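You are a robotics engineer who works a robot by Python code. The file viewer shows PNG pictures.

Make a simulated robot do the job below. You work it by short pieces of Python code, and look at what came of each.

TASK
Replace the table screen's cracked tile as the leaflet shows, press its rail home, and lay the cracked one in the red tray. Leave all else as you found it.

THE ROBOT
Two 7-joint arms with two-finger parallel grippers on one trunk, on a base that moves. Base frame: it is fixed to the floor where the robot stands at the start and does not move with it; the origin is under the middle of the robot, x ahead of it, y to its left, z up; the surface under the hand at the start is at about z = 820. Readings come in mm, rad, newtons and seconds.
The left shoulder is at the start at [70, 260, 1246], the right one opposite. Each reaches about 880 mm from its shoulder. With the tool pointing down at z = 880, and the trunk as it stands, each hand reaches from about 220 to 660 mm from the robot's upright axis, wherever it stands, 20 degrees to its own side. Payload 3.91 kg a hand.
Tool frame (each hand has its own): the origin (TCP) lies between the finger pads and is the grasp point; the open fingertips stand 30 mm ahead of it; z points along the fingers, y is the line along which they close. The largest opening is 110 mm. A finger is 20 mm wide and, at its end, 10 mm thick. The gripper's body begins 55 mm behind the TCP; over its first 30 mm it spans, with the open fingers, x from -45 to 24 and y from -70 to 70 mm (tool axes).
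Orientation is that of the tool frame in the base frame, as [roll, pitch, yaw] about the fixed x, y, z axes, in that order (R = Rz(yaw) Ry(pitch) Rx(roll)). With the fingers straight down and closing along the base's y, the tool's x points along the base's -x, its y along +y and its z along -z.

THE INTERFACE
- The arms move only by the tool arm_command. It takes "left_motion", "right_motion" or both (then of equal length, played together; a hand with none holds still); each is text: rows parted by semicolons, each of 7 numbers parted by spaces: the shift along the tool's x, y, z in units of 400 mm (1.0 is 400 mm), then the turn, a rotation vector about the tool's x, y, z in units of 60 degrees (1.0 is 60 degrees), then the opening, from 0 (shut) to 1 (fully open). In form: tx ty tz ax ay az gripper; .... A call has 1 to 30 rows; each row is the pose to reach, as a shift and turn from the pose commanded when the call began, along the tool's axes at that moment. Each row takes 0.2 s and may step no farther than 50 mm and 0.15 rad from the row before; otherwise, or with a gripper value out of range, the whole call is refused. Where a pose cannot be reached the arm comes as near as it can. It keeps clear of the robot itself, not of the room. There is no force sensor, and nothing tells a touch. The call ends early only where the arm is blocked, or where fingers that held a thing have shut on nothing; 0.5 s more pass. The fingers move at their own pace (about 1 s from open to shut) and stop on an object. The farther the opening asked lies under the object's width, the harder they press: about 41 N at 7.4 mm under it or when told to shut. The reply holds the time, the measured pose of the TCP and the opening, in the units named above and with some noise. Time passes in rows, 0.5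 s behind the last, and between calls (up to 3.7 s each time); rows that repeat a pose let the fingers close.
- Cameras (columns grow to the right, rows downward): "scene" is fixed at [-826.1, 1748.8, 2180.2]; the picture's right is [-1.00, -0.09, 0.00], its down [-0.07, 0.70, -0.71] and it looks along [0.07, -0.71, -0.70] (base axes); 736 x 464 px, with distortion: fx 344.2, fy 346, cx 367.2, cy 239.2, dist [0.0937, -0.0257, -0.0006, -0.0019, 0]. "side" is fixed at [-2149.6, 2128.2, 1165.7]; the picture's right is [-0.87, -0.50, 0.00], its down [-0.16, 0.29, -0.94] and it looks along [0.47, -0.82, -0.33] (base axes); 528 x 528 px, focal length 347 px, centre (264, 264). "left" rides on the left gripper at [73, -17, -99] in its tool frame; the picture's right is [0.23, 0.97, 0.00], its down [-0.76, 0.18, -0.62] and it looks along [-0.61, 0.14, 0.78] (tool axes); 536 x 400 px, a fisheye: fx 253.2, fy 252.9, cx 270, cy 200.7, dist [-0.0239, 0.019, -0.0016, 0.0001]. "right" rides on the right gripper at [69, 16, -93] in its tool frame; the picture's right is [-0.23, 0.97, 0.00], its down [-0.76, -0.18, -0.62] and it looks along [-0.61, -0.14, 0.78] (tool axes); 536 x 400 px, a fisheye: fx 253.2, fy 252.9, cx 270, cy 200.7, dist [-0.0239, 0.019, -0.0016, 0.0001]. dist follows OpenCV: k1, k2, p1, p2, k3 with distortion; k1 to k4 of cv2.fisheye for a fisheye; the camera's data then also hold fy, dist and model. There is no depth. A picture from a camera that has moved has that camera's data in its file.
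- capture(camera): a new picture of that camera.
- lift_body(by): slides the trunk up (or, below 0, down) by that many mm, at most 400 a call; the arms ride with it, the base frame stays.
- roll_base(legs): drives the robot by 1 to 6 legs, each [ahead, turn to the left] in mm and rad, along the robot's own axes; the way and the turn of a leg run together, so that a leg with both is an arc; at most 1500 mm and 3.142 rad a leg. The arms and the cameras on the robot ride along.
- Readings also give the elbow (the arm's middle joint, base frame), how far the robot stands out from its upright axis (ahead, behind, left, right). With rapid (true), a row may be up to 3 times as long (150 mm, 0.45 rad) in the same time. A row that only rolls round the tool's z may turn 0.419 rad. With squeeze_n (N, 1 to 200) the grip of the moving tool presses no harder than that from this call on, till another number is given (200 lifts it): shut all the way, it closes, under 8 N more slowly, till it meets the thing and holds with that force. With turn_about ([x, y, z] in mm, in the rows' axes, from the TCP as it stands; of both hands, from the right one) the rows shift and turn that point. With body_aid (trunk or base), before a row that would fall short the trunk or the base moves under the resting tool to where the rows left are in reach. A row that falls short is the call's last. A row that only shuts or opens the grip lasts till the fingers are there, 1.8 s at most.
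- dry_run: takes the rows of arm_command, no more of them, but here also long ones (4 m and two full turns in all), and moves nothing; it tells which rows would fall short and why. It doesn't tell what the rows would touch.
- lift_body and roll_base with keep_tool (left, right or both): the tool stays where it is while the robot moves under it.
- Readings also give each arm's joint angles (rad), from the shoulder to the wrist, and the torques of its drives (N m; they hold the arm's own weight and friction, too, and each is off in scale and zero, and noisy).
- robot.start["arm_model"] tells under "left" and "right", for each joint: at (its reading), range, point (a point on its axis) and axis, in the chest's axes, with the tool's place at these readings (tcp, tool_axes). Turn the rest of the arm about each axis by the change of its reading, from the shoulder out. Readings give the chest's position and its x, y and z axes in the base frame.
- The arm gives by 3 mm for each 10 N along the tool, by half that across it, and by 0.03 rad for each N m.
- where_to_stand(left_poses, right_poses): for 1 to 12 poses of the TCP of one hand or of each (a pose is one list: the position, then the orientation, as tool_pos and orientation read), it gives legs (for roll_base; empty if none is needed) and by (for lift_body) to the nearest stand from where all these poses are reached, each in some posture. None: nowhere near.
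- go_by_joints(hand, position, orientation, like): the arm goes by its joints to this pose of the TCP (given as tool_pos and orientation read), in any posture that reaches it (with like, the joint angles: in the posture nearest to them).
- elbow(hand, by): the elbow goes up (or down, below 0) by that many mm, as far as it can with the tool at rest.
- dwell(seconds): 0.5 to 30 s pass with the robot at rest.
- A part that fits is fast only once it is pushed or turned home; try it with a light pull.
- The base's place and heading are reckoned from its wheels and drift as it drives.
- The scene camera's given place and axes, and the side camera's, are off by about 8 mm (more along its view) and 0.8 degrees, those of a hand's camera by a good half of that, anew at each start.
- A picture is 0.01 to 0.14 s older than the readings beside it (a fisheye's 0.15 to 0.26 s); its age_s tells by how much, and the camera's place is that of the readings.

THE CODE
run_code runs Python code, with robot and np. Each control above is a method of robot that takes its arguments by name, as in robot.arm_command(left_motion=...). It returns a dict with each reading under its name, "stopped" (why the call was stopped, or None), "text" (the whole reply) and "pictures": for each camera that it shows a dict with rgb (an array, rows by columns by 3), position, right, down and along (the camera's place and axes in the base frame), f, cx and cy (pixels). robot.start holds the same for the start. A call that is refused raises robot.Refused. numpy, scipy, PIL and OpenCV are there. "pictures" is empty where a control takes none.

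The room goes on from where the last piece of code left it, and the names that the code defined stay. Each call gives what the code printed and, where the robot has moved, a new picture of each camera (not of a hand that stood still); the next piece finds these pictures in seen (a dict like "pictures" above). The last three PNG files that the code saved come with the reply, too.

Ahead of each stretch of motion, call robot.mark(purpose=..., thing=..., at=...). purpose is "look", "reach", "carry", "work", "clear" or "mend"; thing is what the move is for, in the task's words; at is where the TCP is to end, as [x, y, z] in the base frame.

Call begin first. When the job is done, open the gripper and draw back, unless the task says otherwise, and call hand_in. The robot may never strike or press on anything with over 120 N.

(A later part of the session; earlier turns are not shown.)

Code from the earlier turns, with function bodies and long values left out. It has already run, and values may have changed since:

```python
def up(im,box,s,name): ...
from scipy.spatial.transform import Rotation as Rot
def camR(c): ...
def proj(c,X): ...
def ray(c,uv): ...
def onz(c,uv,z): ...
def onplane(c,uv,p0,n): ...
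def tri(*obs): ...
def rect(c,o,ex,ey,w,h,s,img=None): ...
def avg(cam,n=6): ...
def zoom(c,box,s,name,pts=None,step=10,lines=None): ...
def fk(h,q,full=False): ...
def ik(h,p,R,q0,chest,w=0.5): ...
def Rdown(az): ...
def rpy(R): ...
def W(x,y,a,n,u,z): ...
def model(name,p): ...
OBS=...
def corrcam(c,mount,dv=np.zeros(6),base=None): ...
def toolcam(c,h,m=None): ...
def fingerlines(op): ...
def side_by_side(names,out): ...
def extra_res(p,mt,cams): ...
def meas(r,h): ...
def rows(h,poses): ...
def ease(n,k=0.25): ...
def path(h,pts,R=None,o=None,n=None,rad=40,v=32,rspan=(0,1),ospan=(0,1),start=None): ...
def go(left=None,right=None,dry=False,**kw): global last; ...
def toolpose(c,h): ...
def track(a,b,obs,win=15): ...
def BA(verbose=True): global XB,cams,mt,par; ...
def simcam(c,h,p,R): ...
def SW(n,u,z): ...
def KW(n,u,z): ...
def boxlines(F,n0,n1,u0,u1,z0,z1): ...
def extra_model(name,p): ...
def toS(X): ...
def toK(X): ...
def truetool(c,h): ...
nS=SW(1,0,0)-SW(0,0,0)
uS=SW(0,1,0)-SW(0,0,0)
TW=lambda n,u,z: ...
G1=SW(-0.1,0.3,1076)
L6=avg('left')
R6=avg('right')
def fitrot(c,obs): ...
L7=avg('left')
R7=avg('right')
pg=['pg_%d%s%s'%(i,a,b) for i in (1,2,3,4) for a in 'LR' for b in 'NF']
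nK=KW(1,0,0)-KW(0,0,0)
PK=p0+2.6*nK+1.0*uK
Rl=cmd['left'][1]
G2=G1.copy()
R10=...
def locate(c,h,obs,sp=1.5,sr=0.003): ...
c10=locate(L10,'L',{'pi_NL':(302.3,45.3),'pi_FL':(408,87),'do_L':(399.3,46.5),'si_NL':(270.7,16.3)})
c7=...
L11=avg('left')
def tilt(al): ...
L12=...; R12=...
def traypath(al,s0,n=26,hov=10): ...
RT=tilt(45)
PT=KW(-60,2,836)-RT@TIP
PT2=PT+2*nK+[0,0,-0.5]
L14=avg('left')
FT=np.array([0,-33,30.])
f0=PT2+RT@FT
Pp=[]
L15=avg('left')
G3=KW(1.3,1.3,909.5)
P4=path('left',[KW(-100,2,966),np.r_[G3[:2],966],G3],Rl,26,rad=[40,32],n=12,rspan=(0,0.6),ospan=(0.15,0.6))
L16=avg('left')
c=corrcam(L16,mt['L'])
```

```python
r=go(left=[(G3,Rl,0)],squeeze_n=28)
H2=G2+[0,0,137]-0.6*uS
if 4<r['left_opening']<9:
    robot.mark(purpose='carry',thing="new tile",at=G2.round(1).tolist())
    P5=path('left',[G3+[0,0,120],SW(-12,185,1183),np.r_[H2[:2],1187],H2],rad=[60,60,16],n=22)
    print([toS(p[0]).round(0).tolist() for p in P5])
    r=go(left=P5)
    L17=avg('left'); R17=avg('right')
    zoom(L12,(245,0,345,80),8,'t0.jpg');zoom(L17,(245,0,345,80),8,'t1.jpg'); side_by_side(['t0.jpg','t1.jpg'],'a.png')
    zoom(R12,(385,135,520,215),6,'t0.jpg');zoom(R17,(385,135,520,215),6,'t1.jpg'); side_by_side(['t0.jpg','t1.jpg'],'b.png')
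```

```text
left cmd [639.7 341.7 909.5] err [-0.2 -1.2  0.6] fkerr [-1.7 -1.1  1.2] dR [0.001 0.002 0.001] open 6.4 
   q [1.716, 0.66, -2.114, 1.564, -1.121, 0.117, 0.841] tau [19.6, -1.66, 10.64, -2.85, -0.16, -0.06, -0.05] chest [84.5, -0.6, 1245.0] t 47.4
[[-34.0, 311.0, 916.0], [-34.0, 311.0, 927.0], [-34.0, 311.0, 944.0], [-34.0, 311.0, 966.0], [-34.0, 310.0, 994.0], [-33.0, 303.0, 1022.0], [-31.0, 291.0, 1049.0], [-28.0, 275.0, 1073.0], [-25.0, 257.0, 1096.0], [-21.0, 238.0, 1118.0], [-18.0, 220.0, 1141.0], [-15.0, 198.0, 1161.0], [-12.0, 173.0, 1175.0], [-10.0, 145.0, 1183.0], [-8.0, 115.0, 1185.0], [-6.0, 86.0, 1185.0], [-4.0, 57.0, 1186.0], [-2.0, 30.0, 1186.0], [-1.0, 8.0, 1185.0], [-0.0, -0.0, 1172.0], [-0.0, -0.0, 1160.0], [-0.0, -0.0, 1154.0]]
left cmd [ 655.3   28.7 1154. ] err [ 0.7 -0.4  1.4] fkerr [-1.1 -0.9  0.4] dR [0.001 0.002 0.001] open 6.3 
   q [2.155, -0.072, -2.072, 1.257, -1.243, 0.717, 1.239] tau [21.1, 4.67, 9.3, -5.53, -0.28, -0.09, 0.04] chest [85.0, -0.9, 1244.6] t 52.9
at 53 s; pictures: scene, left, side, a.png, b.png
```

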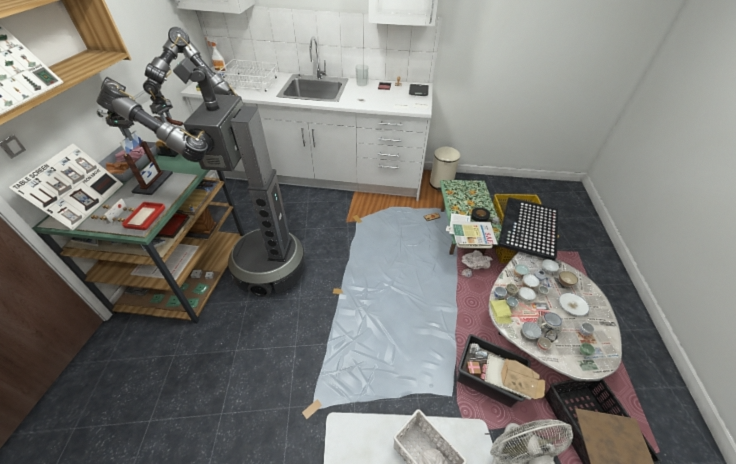

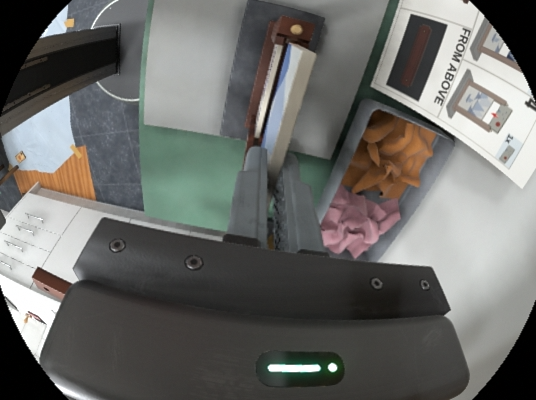

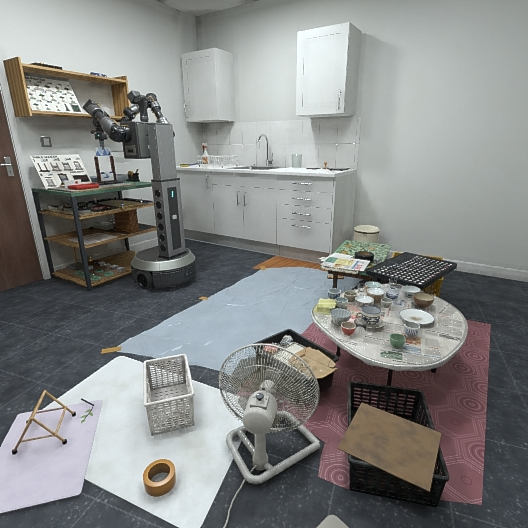

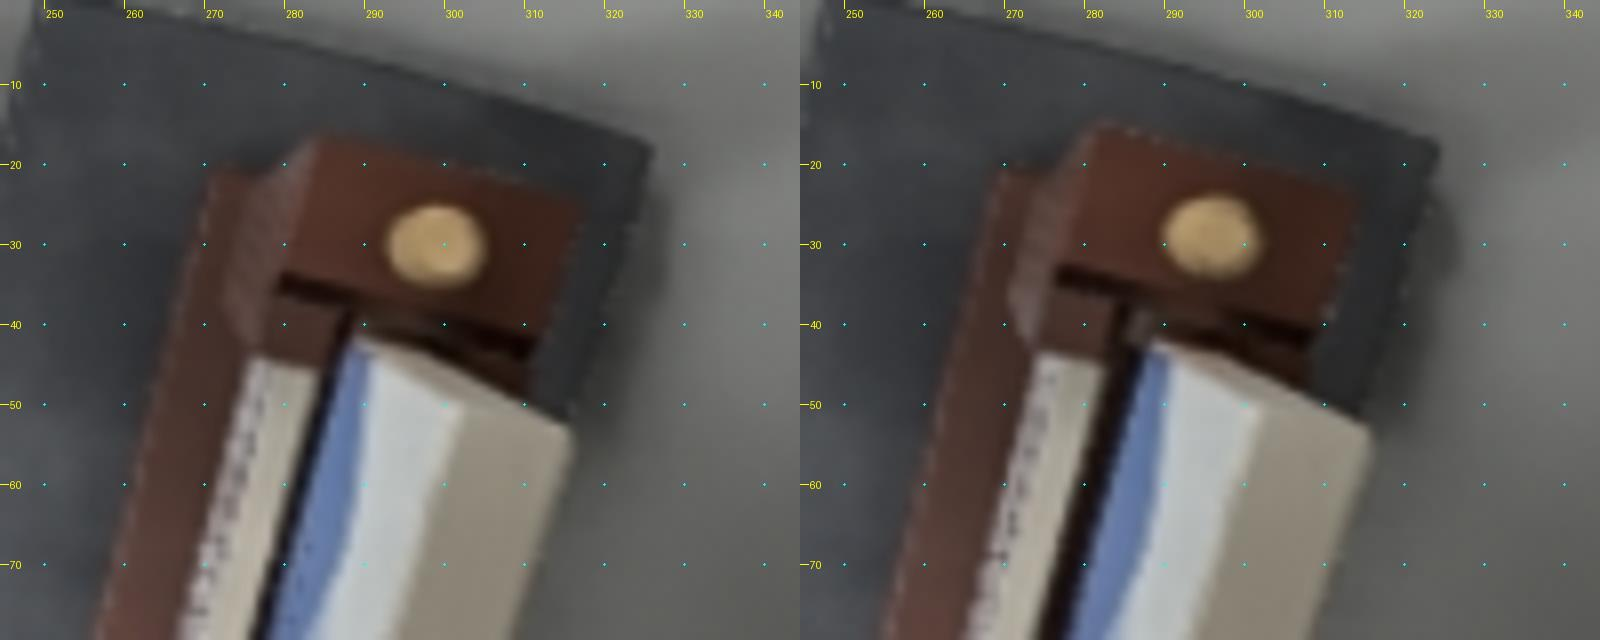

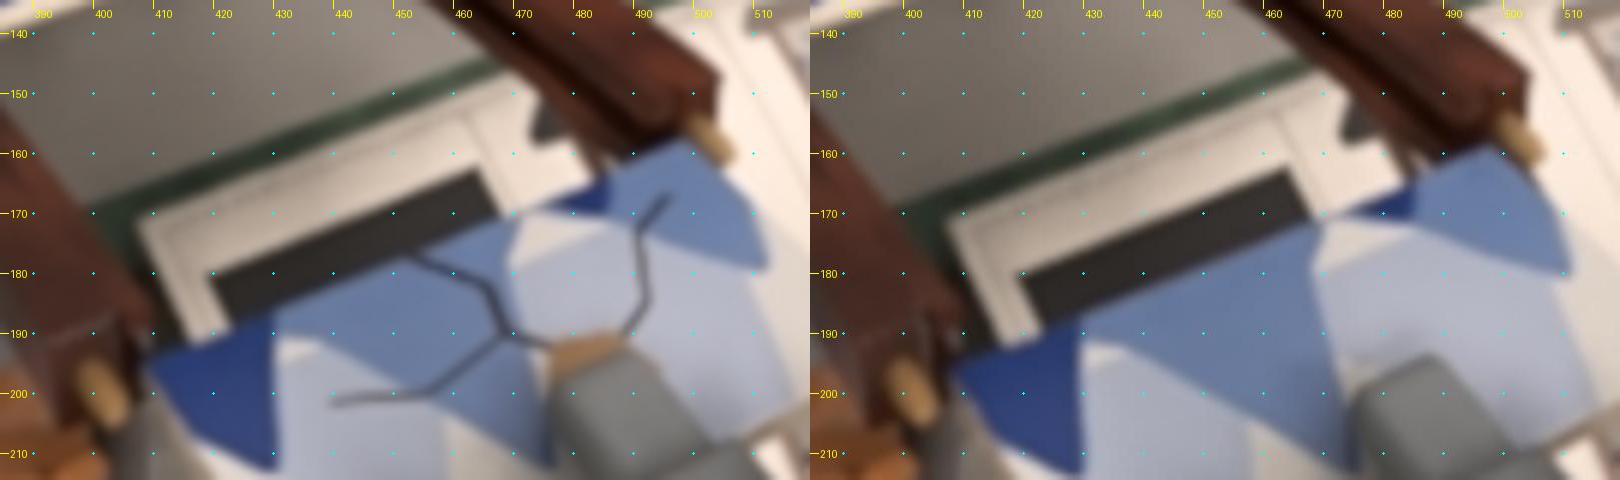

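```python
o12={'po_NL':(283.8,16),'po_FL':(317.5,25),'pi_NL':(279.3,33.2),'pi_FL':(312,41.7),'do_L':(299.7,30.3),'si_NL':(270.8,20.3),'pl_FL':(326.3,17.8),'pl_NR':(221,134.5),'si_NR':(245.5,126.5)}
o17={'po_NL':(281.2,14.5),'po_FL':(314.7,23.3),'pi_NL':(276.5,32.3),'pi_FL':(309.3,40.7),'do_L':(296.7,29),'si_NL':(269.5,20.3),'pl_FL':(324.7,17.8)}
o17.update(track(L12,L17,{k:o12[k] for k in ('pl_NR','si_NR')},win=11))
for Lx,o,uv in ((L12,o12,(288,41.3)),(L17,o17,(287.8,41.5))):
    c=locate(Lx,'L',o); p,R=truetool(c,'L'); print('tool',toS(p),Rot.from_matrix(R@Rdown(90+np.degrees(par['sa'])).T).as_rotvec(),'corner',toS(onz(c,uv,p[2]-78)))
    print([toS(p+R@[x,0,78]) for x in (68,-70)])
t=toolcam(L17,'L'); print(onz(t,(287.8,41.5),78),onz(t,(302,50),8),onz(t,(316.3,53.3),8))
print('tile in place at first',[toS(onz(cams['L5'],OBS['L5'][k],par['az'])) for k in('tt_NL','tt_FL','tt_NR','tt_FR')])
print('cheeks',[toS(onz(cams['L5'],uv,1067)) for uv in [(286,48.3),(303.5,54),(277.5,36.5),(316,46.5),(243,212),(256.5,214.5),(236,217),(263,220.5)]])
for uv in [(329,67),(319.5,95.5),(380,87),(371,113),(297.3,57.3),(405,97.5)]: print(toS(onz(c10,uv,1067)))
```

```text
loc [-0.394  0.792  0.338 -0.004 -0.003  0.002] res px [ 0.1 -0.6 -0.2 -0.3 -0.4 -0.1 -0.   0.3  0.2  0.1  0.8  0.3 -0.4  0.1
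  0.3  0.1  0.3  0.6]
tool [  -1.063    0.998 1155.025] [-0.007  0.001  0.002] corner [  -5.159   69.614 1077.025]
[array([  -1.265,   68.465, 1076.563]), array([  -0.989,  -69.532, 1077.504])]
loc [-0.483  0.745 -0.267 -0.002 -0.001  0.003] res px [-0.  -0.2 -0.3  0.2 -0.2 -0.4 -0.1 -0.   0.3 -0.   0.3  0.2 -0.6  0.
  0.8  0.   0.2  0.8]
tool [   0.826    0.267 1156.082] [-0.003 -0.002  0.005] corner [  -3.31    68.998 1078.082]
[array([   0.659,   68.039, 1077.884]), array([   1.335,  -69.958, 1078.286])]
[68.974 -3.947 78.   ] [68.283 -3.137  8.   ] [68.631  2.851  8.   ]
tile in place at first [array([  -4.035,   70.137, 1067.695]), array([   3.262,   70.312, 1067.695]), array([  -4.315,  -69.124, 1067.695]), array([   3.07 ,  -69.228, 1067.695])]
cheeks [array([  -5.056,   65.544, 1067.   ]), array([   5.967,   64.868, 1067.   ]), array([ -11.727,   71.548, 1067.   ]), array([  11.905,   71.734, 1067.   ]), array([  -6.345,  -65.986, 1067.   ]), array([   5.165,  -66.114, 1067.   ]), array([ -11.237,  -72.97 , 1067.   ]), array([  11.946,  -71.594, 1067.   ])]
[  -5.766   71.129 1067.   ]
[  -5.767   64.909 1067.   ]
[   5.852   70.88  1067.   ]
[   6.193   64.783 1067.   ]
[ -12.143   71.188 1067.   ]
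[  12.469   70.968 1067.   ]
at 53 s; pictures: none, as the robot has not moved
```

```python
A=H2-0.7*nS+0.3*uS
Pp=[(np.r_[A[:2],z],Rl,0) for z in (1150,1145,1139,1131)]
r=go(left=Pp)
m,f_=meas(r,'left')
B=G2-0.5*nS-1.2*uS; B[2]=1016.5
if (m[2]+f_[2])/2-1131<3 and not r['stopped']:
    r=go(left=path('left',[B],n=11))
L18=avg('left'); R18=avg('right')
zoom(L11,(215,0,425,260),4,'t0.jpg');zoom(L18,(215,0,425,260),4,'t1.jpg'); side_by_side(['t0.jpg','t1.jpg'],'a.png')
zoom(R10,(345,85,485,185),6,'t0.jpg');zoom(R18,(345,85,485,185),6,'t1.jpg'); side_by_side(['t0.jpg','t1.jpg'],'b.png')
```

```text
left cmd [ 654.6   29.  1131. ] err [ 0.  -1.1  1. ] fkerr [-0.8 -1.4  1.4] dR [0.001 0.002 0.001] open 6.3 
   q [2.124, -0.061, -2.08, 1.297, -1.197, 0.675, 1.283] tau [21.46, 3.79, 8.7, -5.86, -0.29, 0.07, -0.03] chest [85.1, -0.7, 1245.0] t 54.1
left cmd [ 654.7   28.1 1016.5] err [-0.  -0.5  1.8] fkerr [ 0.2 -0.   2.9] dR [0.001 0.002 0.001] open 6.3 
   q [1.922, -0.052, -2.115, 1.349, -1.093, 0.463, 1.358] tau [20.67, 2.35, 9.97, -4.01, 0.02, 0.03, 0.03] chest [86.2, -0.5, 1246.5] t 56.5
at 57 s; pictures: scene, left, side, a.png, b.png
```

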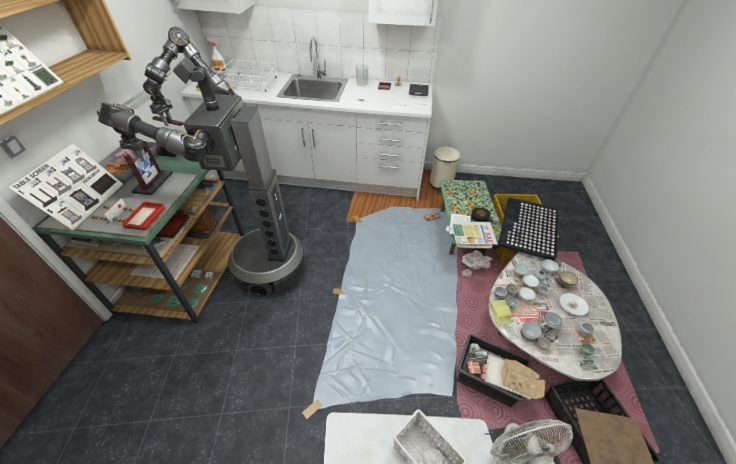

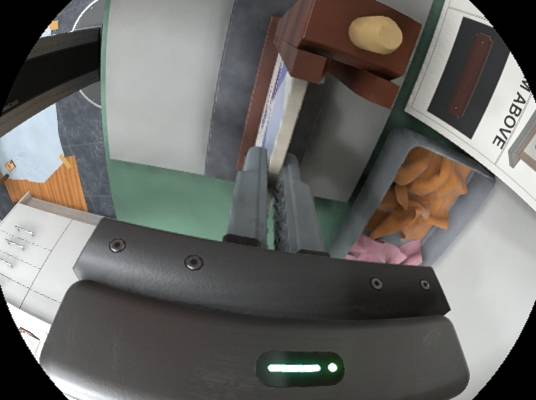

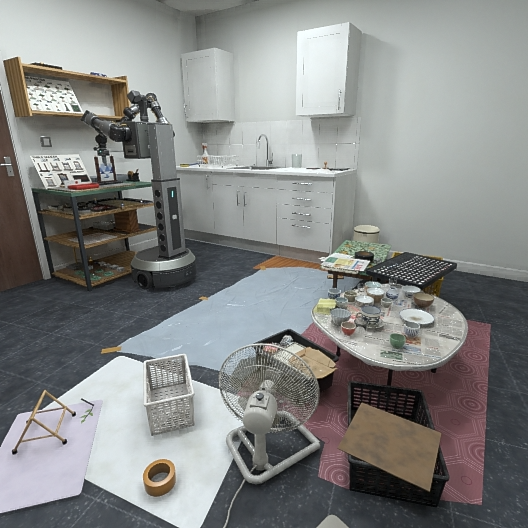

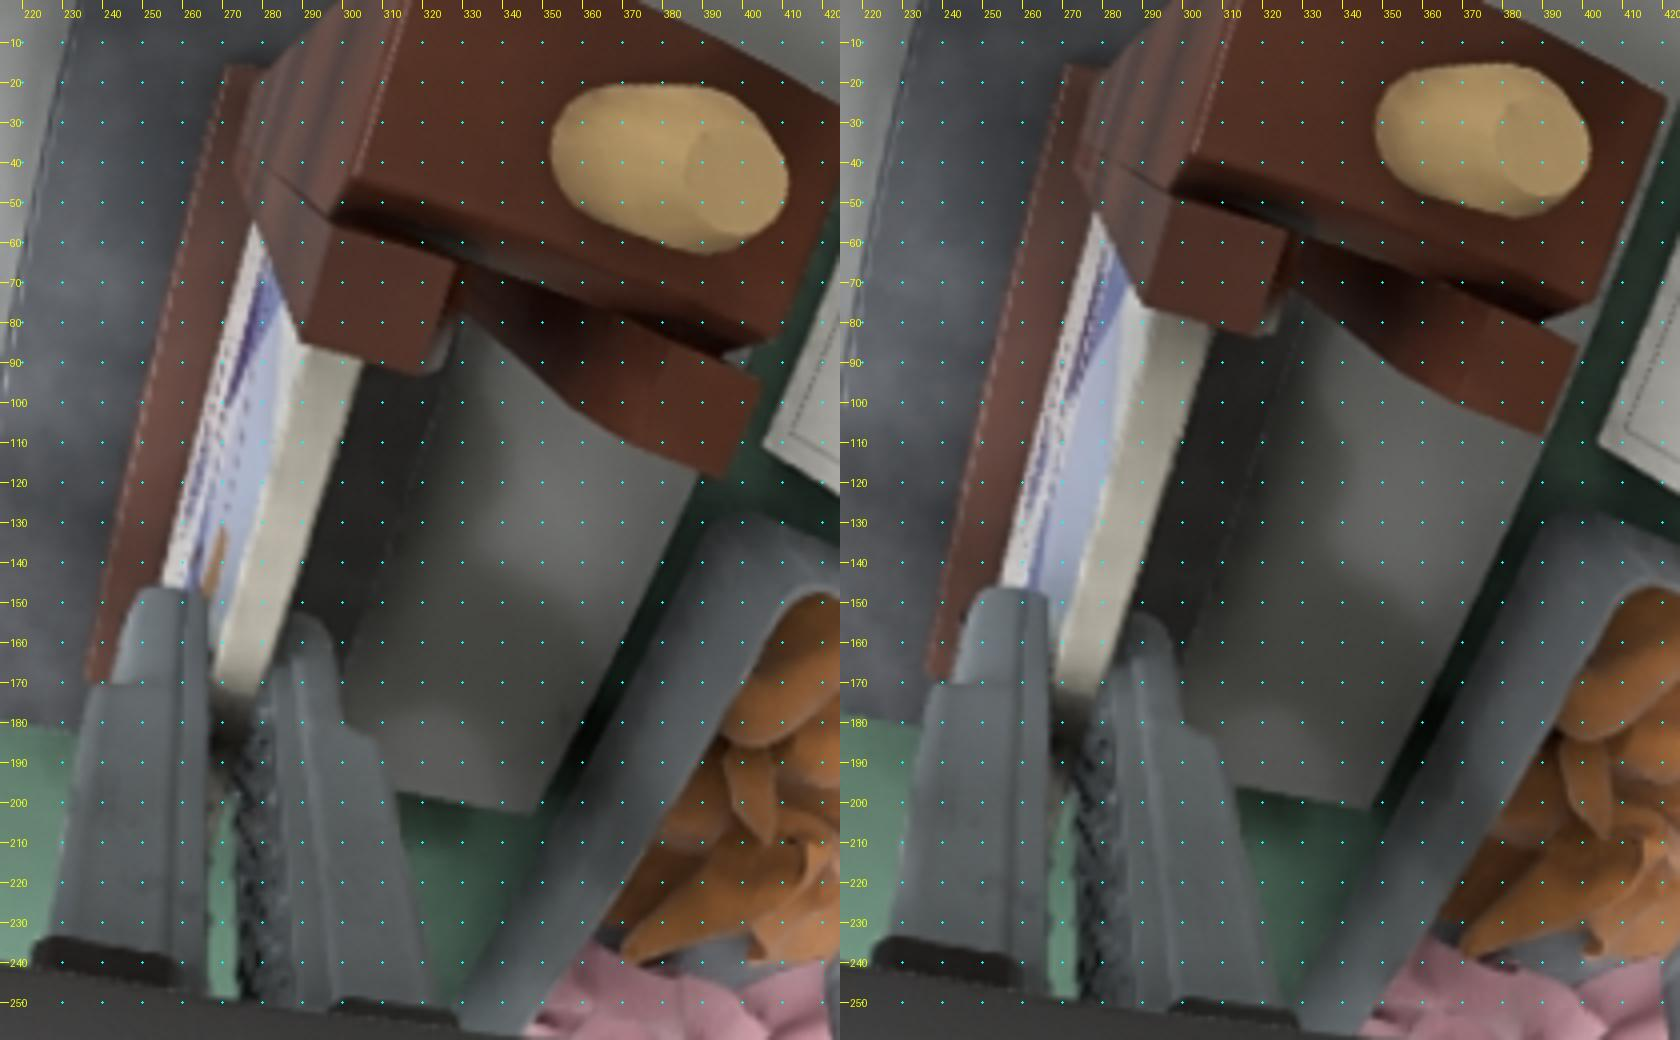

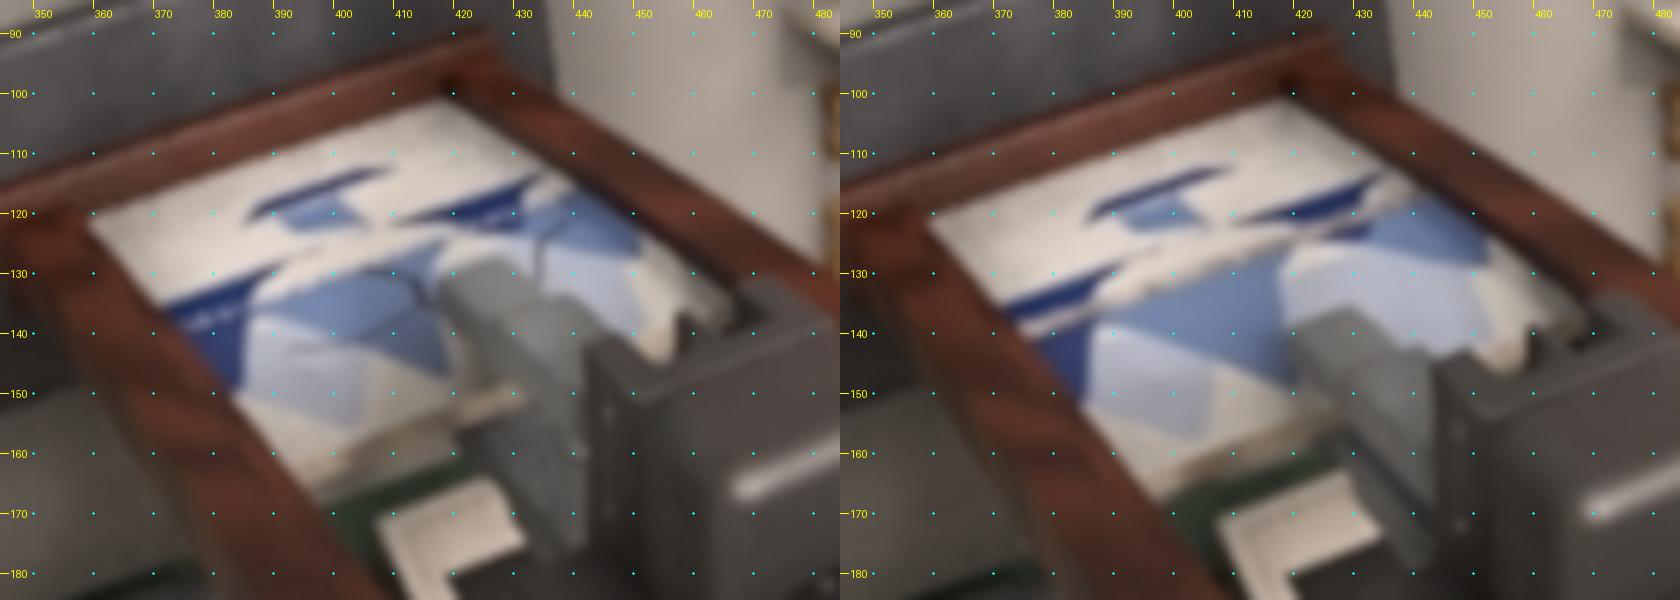

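```python
c18=locate(L18,'L',{'pi_NL':(303,37),'pi_FL':(403,75),'po_FL':(421.5,25),'do_L':(390.5,36),'si_NL':(270.7,15.5)})
print(toS(truetool(c18,'L')[0]))
B2=B+[0,0,-3.5]-0.3*nS
r=go(left=path('left',[B2],n=2))
L19=avg('left'); R19=avg('right')
zoom(L11,(215,0,425,260),4,'t0.jpg');zoom(L19,(215,0,425,260),4,'t1.jpg'); side_by_side(['t0.jpg','t1.jpg'],'a.png')
zoom(R10,(345,85,485,185),6,'t0.jpg');zoom(R19,(345,85,485,185),6,'t1.jpg'); side_by_side(['t0.jpg','t1.jpg'],'b.png')
```

```text
loc [-0.203  0.666  2.383 -0.003 -0.003  0.001] res px [-0.2  0.6 -0.8  0.1 -0.1 -2.   2.  -0.1  1.2  0.7]
[  -0.598    0.857 1021.909]
left cmd [ 654.4   28.1 1013. ] err [-0.  -0.5  5.2] fkerr [0.5 1.2 6.2] dR [ 0.002 -0.002  0.004] open 6.3 
   q [1.92, -0.052, -2.115, 1.347, -1.093, 0.461, 1.358] tau [17.55, 1.24, 8.46, -3.53, -0.09, 0.06, -0.05] chest [85.5, 0.7, 1246.5] t 57.1
at 57 s; pictures: scene, side, a.png, b.png
```

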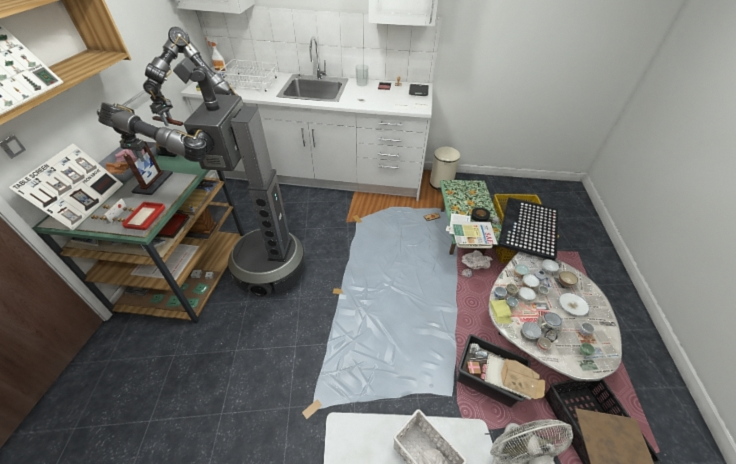

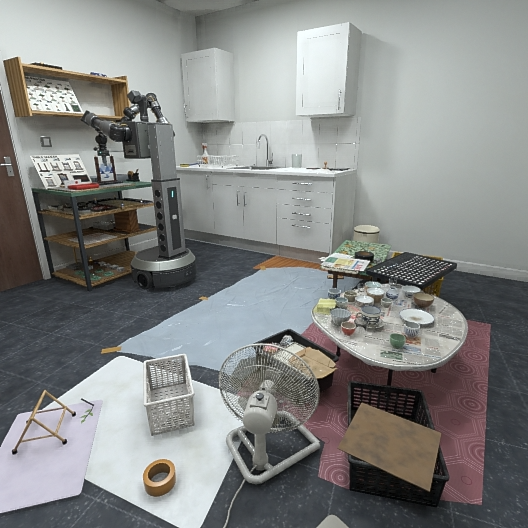

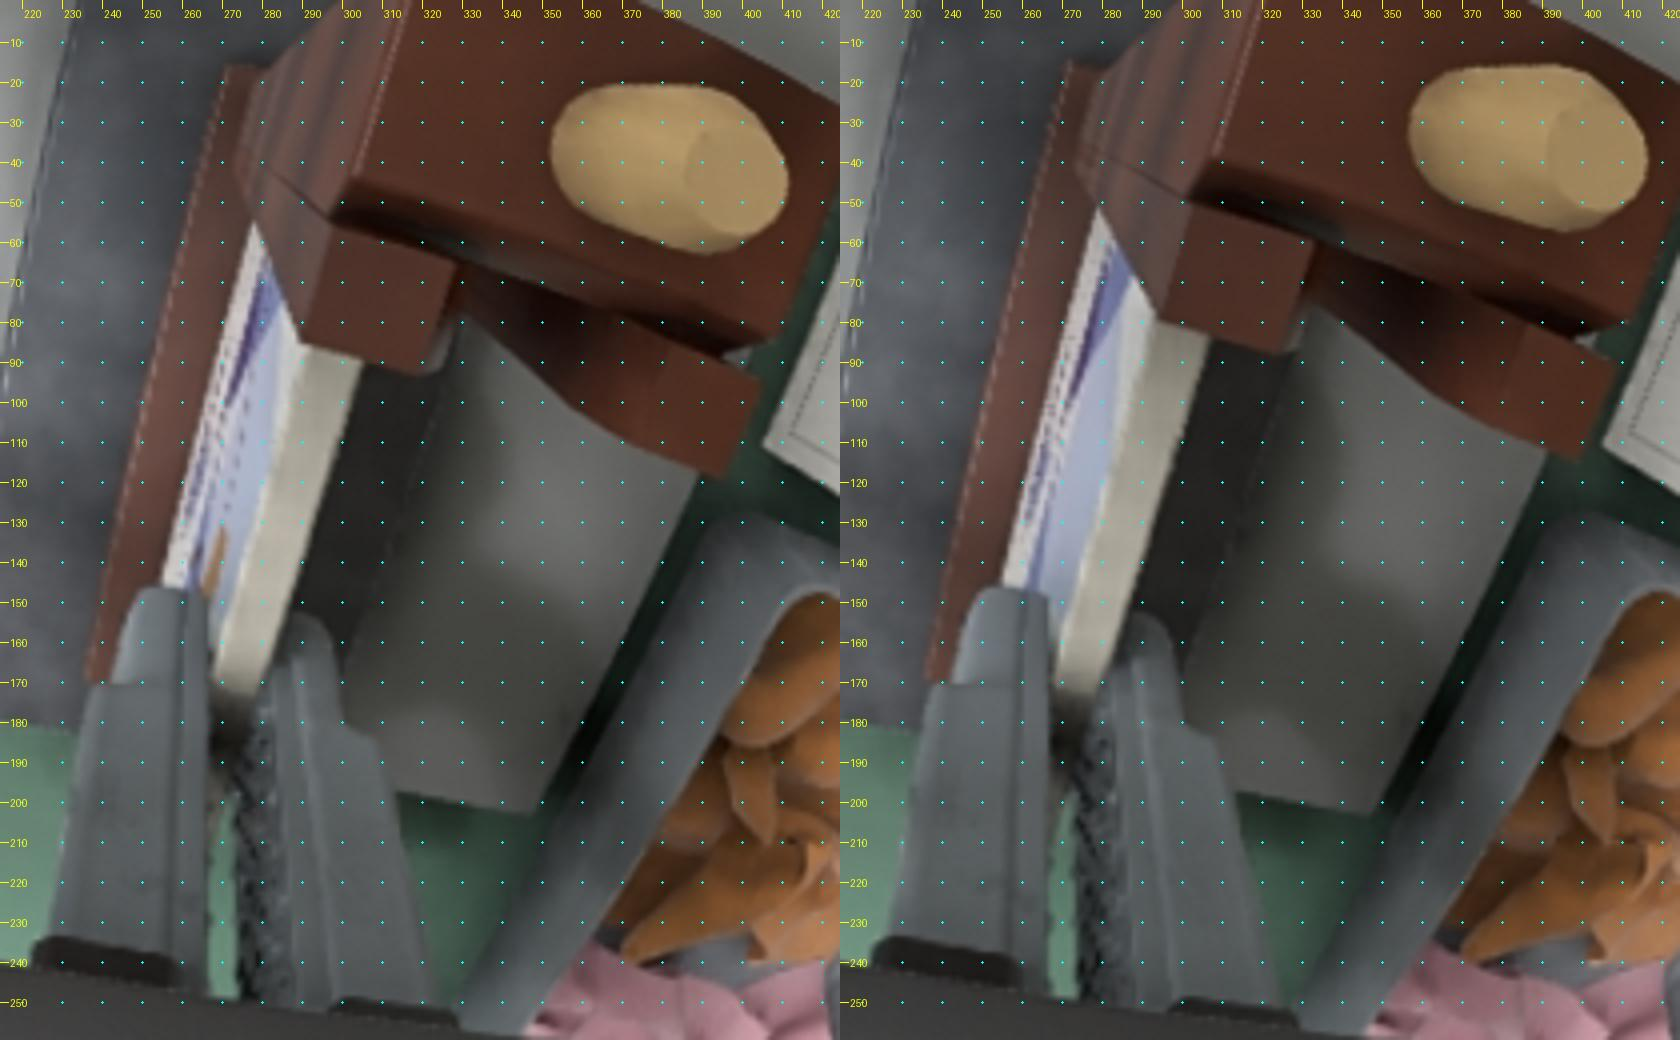

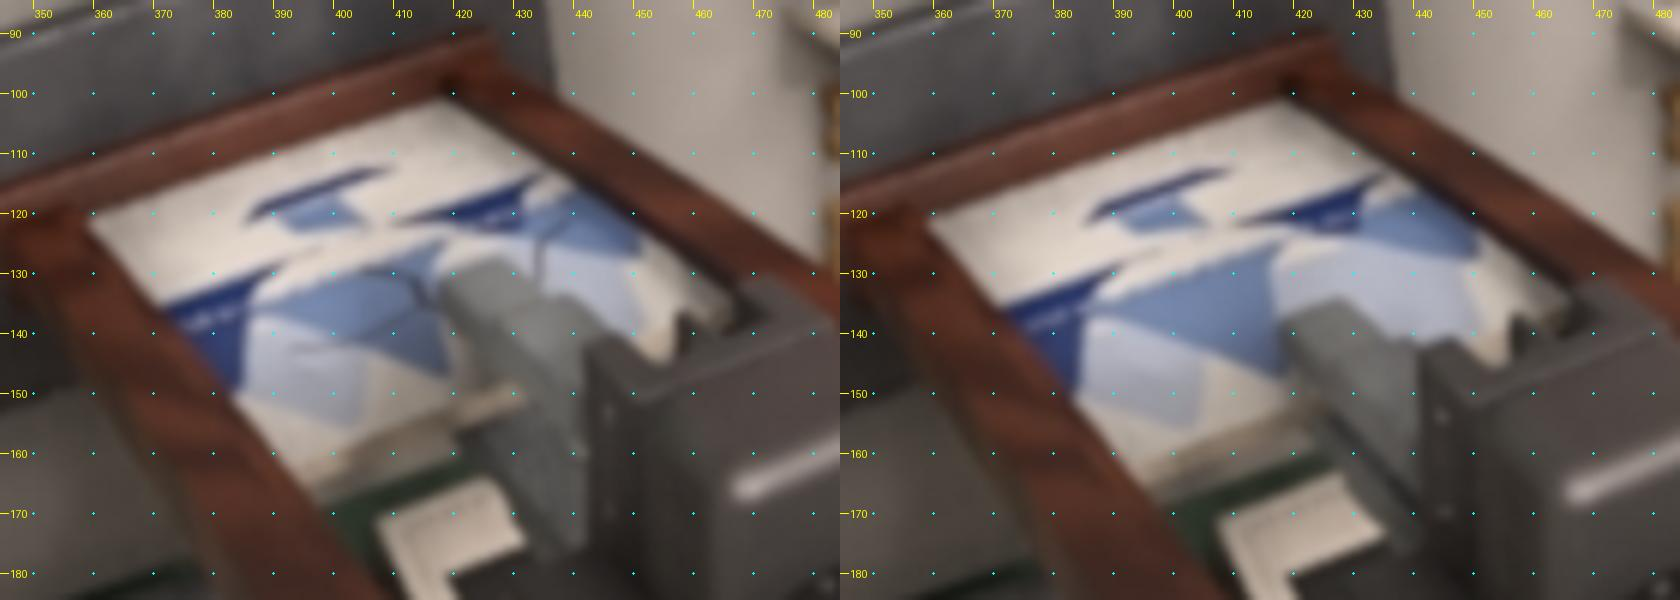

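```python
robot.mark(purpose='clear',thing="new tile",at=(B2+[0,0,4]).round(1).tolist())
r=go(left=[(B2+[0,0,1.5],Rl,26),(B2+[0,0,3],Rl,26)])
G4=np.r_[PK[:2],898.5]
robot.mark(purpose='reach',thing="top tile",at=G4.round(1).tolist())
P6=path('left',[np.r_[B2[:2],1140],G1+150*uS+[0,0,64],np.r_[G4[:2],990],G4],rad=[45,50,45],n=21)
print([toS(p[0]).round(0).tolist() for p in P6])
if r['left_opening']>20:
    r=go(left=P6)
    L20=avg('left'); R20=avg('right')
    zoom(L20,(215,0,425,260),4,'t0.jpg');zoom(R20,(340,50,536,220),5,'t1.jpg'); side_by_side(['t0.jpg','t1.jpg'],'a.png')
```

```text
left cmd [ 654.4   28.1 1016. ] err [ 0.8 -0.3  1.4] fkerr [-0.3 -0.8  2.2] dR [ 0.002 -0.001  0.004] open 26.4 
   q [1.92, -0.052, -2.114, 1.351, -1.093, 0.457, 1.36] tau [21.27, 2.86, 9.43, -4.43, -0.21, 0.03, 0.02] chest [85.6, -1.0, 1246.5] t 58.3
[[-1.0, -1.0, 1023.0], [-1.0, -1.0, 1037.0], [-1.0, -1.0, 1056.0], [-1.0, -1.0, 1082.0], [-1.0, 2.0, 1114.0], [-1.0, 23.0, 1137.0], [-1.0, 56.0, 1140.0], [-1.0, 89.0, 1140.0], [-0.0, 122.0, 1138.0], [1.0, 154.0, 1129.0], [3.0, 181.0, 1111.0], [5.0, 205.0, 1088.0], [8.0, 229.0, 1066.0], [10.0, 253.0, 1043.0], [13.0, 277.0, 1020.0], [15.0, 297.0, 995.0], [16.0, 308.0, 965.0], [16.0, 310.0, 939.0], [16.0, 310.0, 919.0], [16.0, 310.0, 906.0], [16.0, 310.0, 898.0]]
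left cmd [690.  337.1 898.5] err [-1.8  0.6  0.3] fkerr [-2.3  0.1  1.2] dR [-0.001  0.002 -0.   ] open 26.4 
   q [1.689, 0.532, -2.185, 1.304, -1.058, 0.239, 0.742] tau [21.5, -0.84, 9.88, -3.09, -0.14, -0.08, 0.03] chest [85.5, -0.8, 1246.5] t 62.9
at 63 s; pictures: scene, left, side, a.png
```

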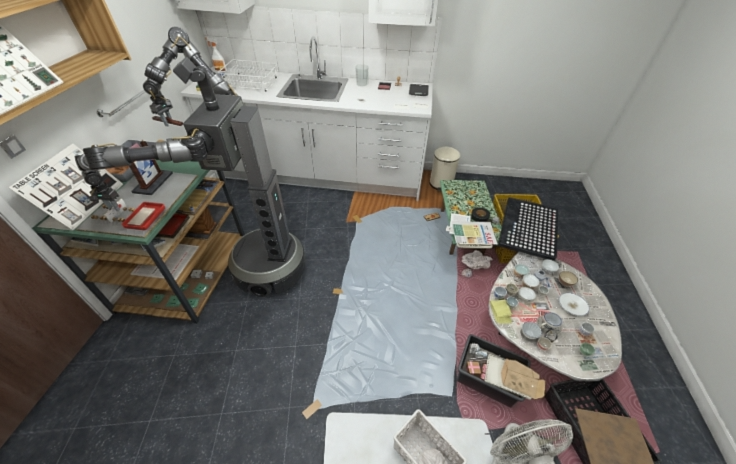

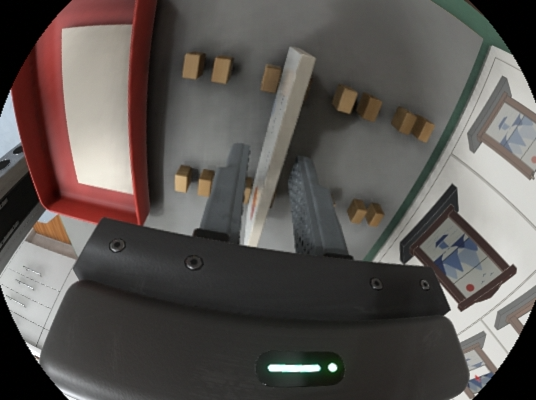

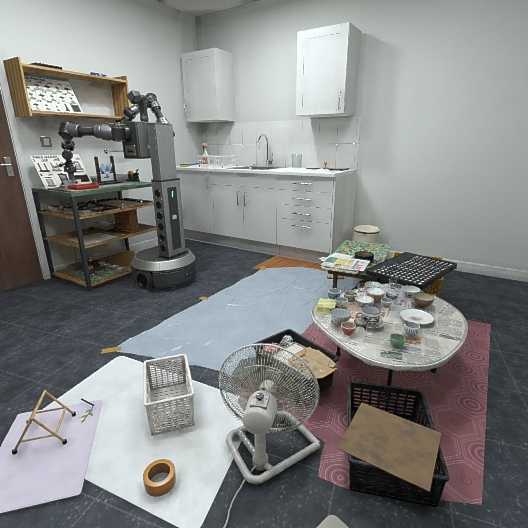

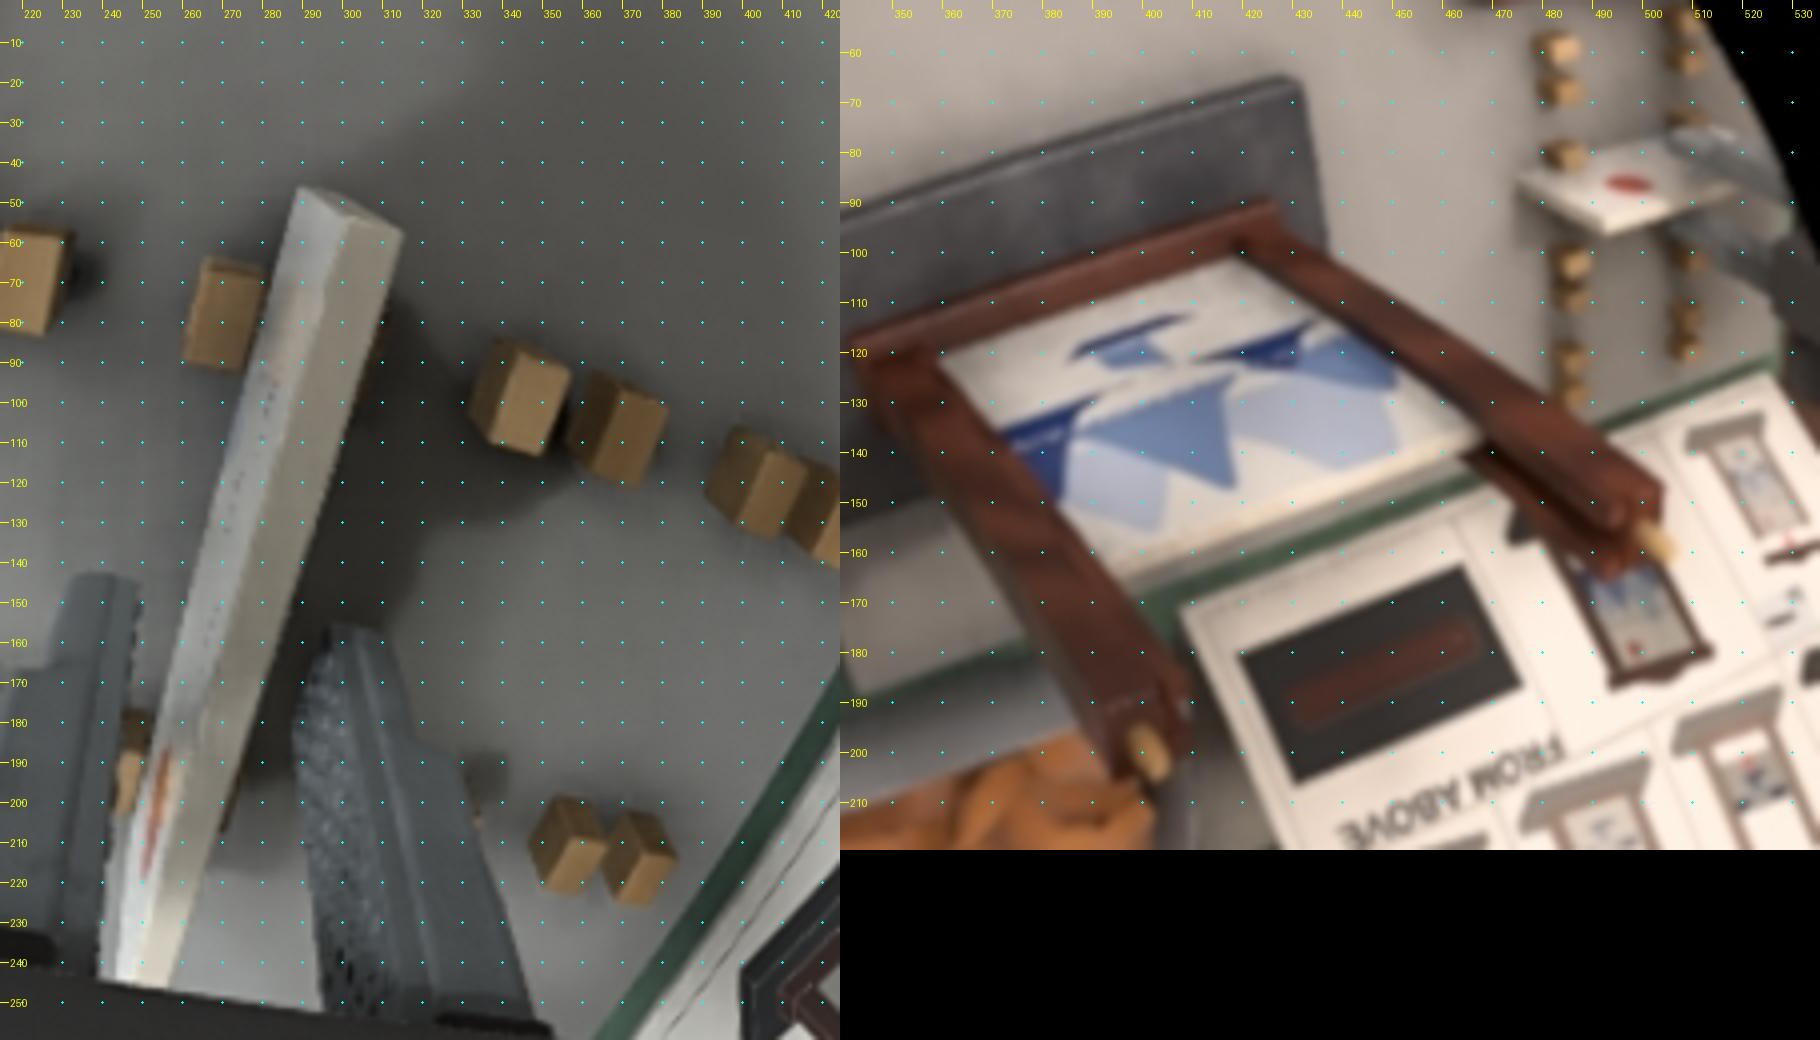

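```python
r=go(left=[(G4,Rl,0)],squeeze_n=28)
H1=A+2.0*uS; H1[2]=1142
if 4<r['left_opening']<9:
    robot.mark(purpose='carry',thing="top tile",at=np.r_[H1[:2],1074].round(1).tolist())
    P7=path('left',[G4+[0,0,125],SW(2,185,1171),np.r_[H1[:2],1175],H1],rad=[60,60,16],n=22)
    r=go(left=P7)
    L21=avg('left'); R21=avg('right')
    zoom(L7,(245,0,345,80),8,'t0.jpg');zoom(L21,(245,0,345,80),8,'t1.jpg'); side_by_side(['t0.jpg','t1.jpg'],'a.png')
    zoom(R7,(385,135,520,215),6,'t0.jpg');zoom(R21,(385,135,520,215),6,'t1.jpg'); side_by_side(['t0.jpg','t1.jpg'],'b.png')
```

```text
left cmd [690.  337.1 898.5] err [-1.8  0.7  0.7] fkerr [-3.   0.6  1.1] dR [-0.001 -0.001 -0.   ] open 6.4 
   q [1.689, 0.534, -2.185, 1.306, -1.058, 0.239, 0.744] tau [21.11, -0.82, 9.88, -2.65, -0.3, 0.11, 0.03] chest [85.5, -0.8, 1246.5] t 64.0
left cmd [ 654.7   31.  1142. ] err [-0.2  1.3 -0.4] fkerr [-0.2 -0.5  0.9] dR [0.    0.002 0.001] open 6.4 
   q [2.138, -0.058, -2.077, 1.288, -1.216, 0.691, 1.264] tau [20.54, 3.72, 9.31, -5.91, -0.17, -0.05, 0.04] chest [85.6, -1.1, 1246.0] t 68.8
at 69 s; pictures: scene, left, side, a.png, b.png
```

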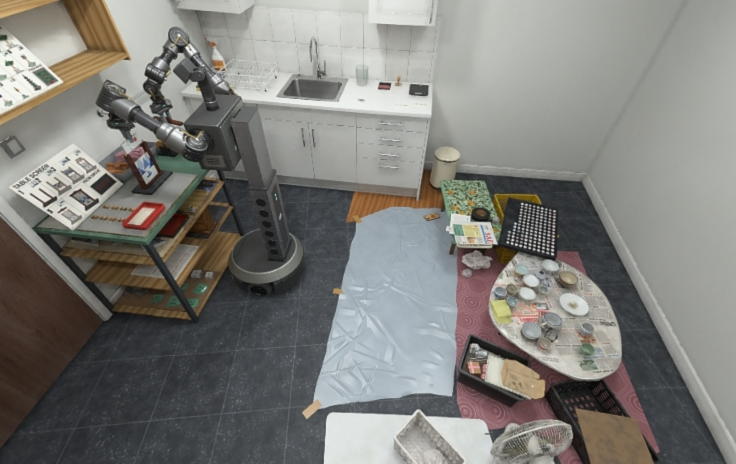

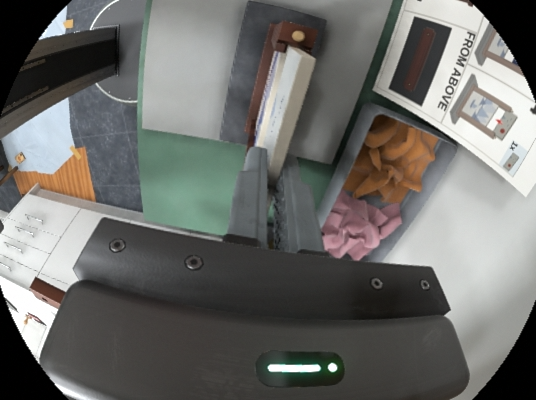

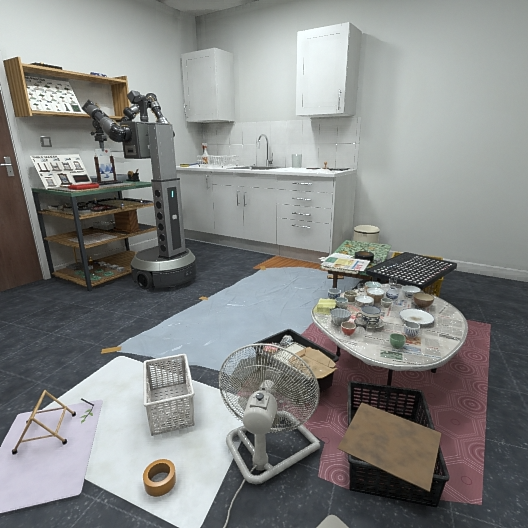

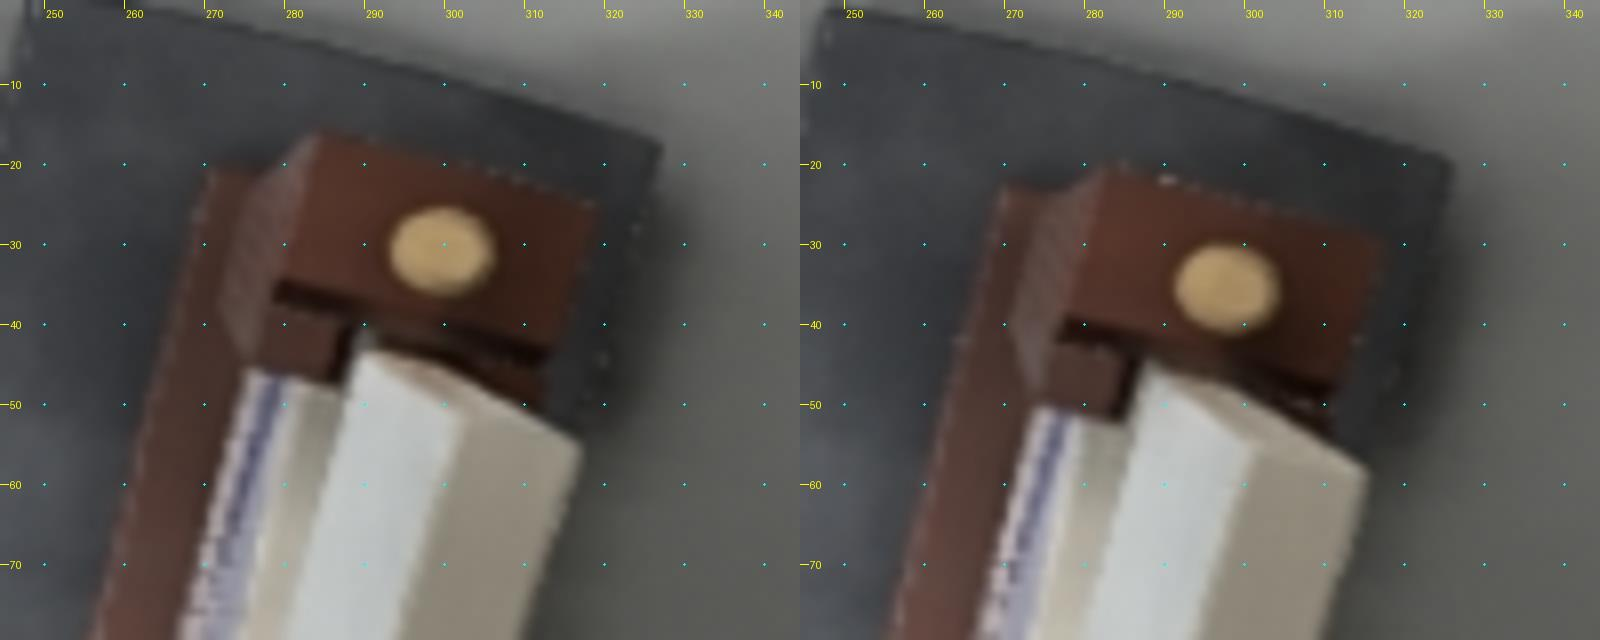

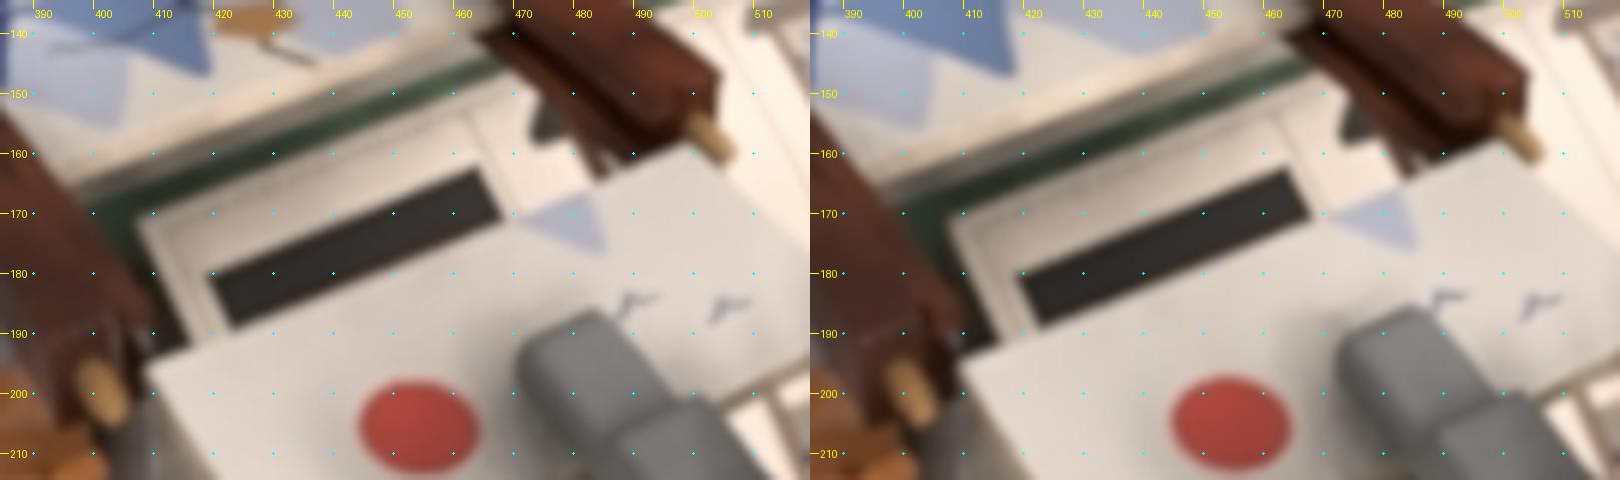

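```python
o21={'po_NL':(282,19.7),'po_FL':(317.7,29.3),'pi_NL':(277,38.7),'pi_FL':(312,47.7),'do_L':(298.5,35.5),'si_NL':(269.7,22.3),'pl_FL':(326.3,19.7)}
o21.update(track(L7,L21,{'si_NR':(245,129.3),'pl_NR':(220,138)},win=11))
c=locate(L21,'L',o21); p,R=truetool(c,'L'); cor=toS(onz(c,(288,45.2),p[2]-66)); print('tool',toS(p),'corner',cor,'ref',toS(onz(c7,(289.5,43),1079)))
dn=-3.8-cor[0]; du=69.5-cor[1]; print(dn,du)
assert abs(dn)<2 and abs(du)<3
A1=H1+dn*nS+du*uS
r=go(left=[(np.r_[A1[:2],z],Rl,0) for z in (1140,1136,1131,1126,1119)])
m,f_=meas(r,'left')
B1=np.r_[A1[:2],1073]-0.3*uS
if (m[2]+f_[2])/2-1119<3.5 and not r['stopped']:
    r=go(left=path('left',[B1],n=6))
L22=avg('left'); R22=avg('right')
zoom(L6,(215,0,385,200),4.5,'t0.jpg');zoom(L22,(215,0,385,200),4.5,'t1.jpg'); side_by_side(['t0.jpg','t1.jpg'],'a.png')
zoom(R6,(375,110,515,215),6,'t0.jpg');zoom(R22,(375,110,515,215),6,'t1.jpg'); side_by_side(['t0.jpg','t1.jpg'],'b.png')
```

```text
loc [ 0.633  1.452 -0.488 -0.002 -0.002 -0.   ] res px [ 0.  -0.2 -0.2 -0.1 -0.1 -0.3 -0.1 -0.1  0.5  0.2  0.6  0.8 -0.2  0.4
 -0.1  0.9  0.2 -0.8]
tool [  -0.343    4.621 1143.446] corner [  -4.597   71.259 1077.446] ref [  -4.372   69.695 1079.   ]
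0.7974083110049479 -1.7594552043847074
left cmd [ 655.4   29.2 1119. ] err [-0.8 -0.2  1.4] fkerr [-1.1  0.2  2.2] dR [0.002 0.001 0.001] open 6.4 
   q [2.098, -0.056, -2.072, 1.304, -1.203, 0.646, 1.285] tau [20.26, 2.14, 10.37, -5.64, 0.3, 0.18, 0.02] chest [85.6, -0.5, 1246.0] t 70.3
left cmd [ 655.4   28.9 1073. ] err [-0.9  1.4  3. ] fkerr [-0.7  1.2  4.6] dR [-0.001 -0.003  0.005] open 6.4 
   q [2.016, -0.044, -2.066, 1.335, -1.169, 0.548, 1.323] tau [17.99, -0.45, 10.35, -4.08, 0.97, 0.3, -0.09] chest [85.2, 1.5, 1245.6] t 72.0
at 72 s; pictures: scene, left, side, a.png, b.png
```

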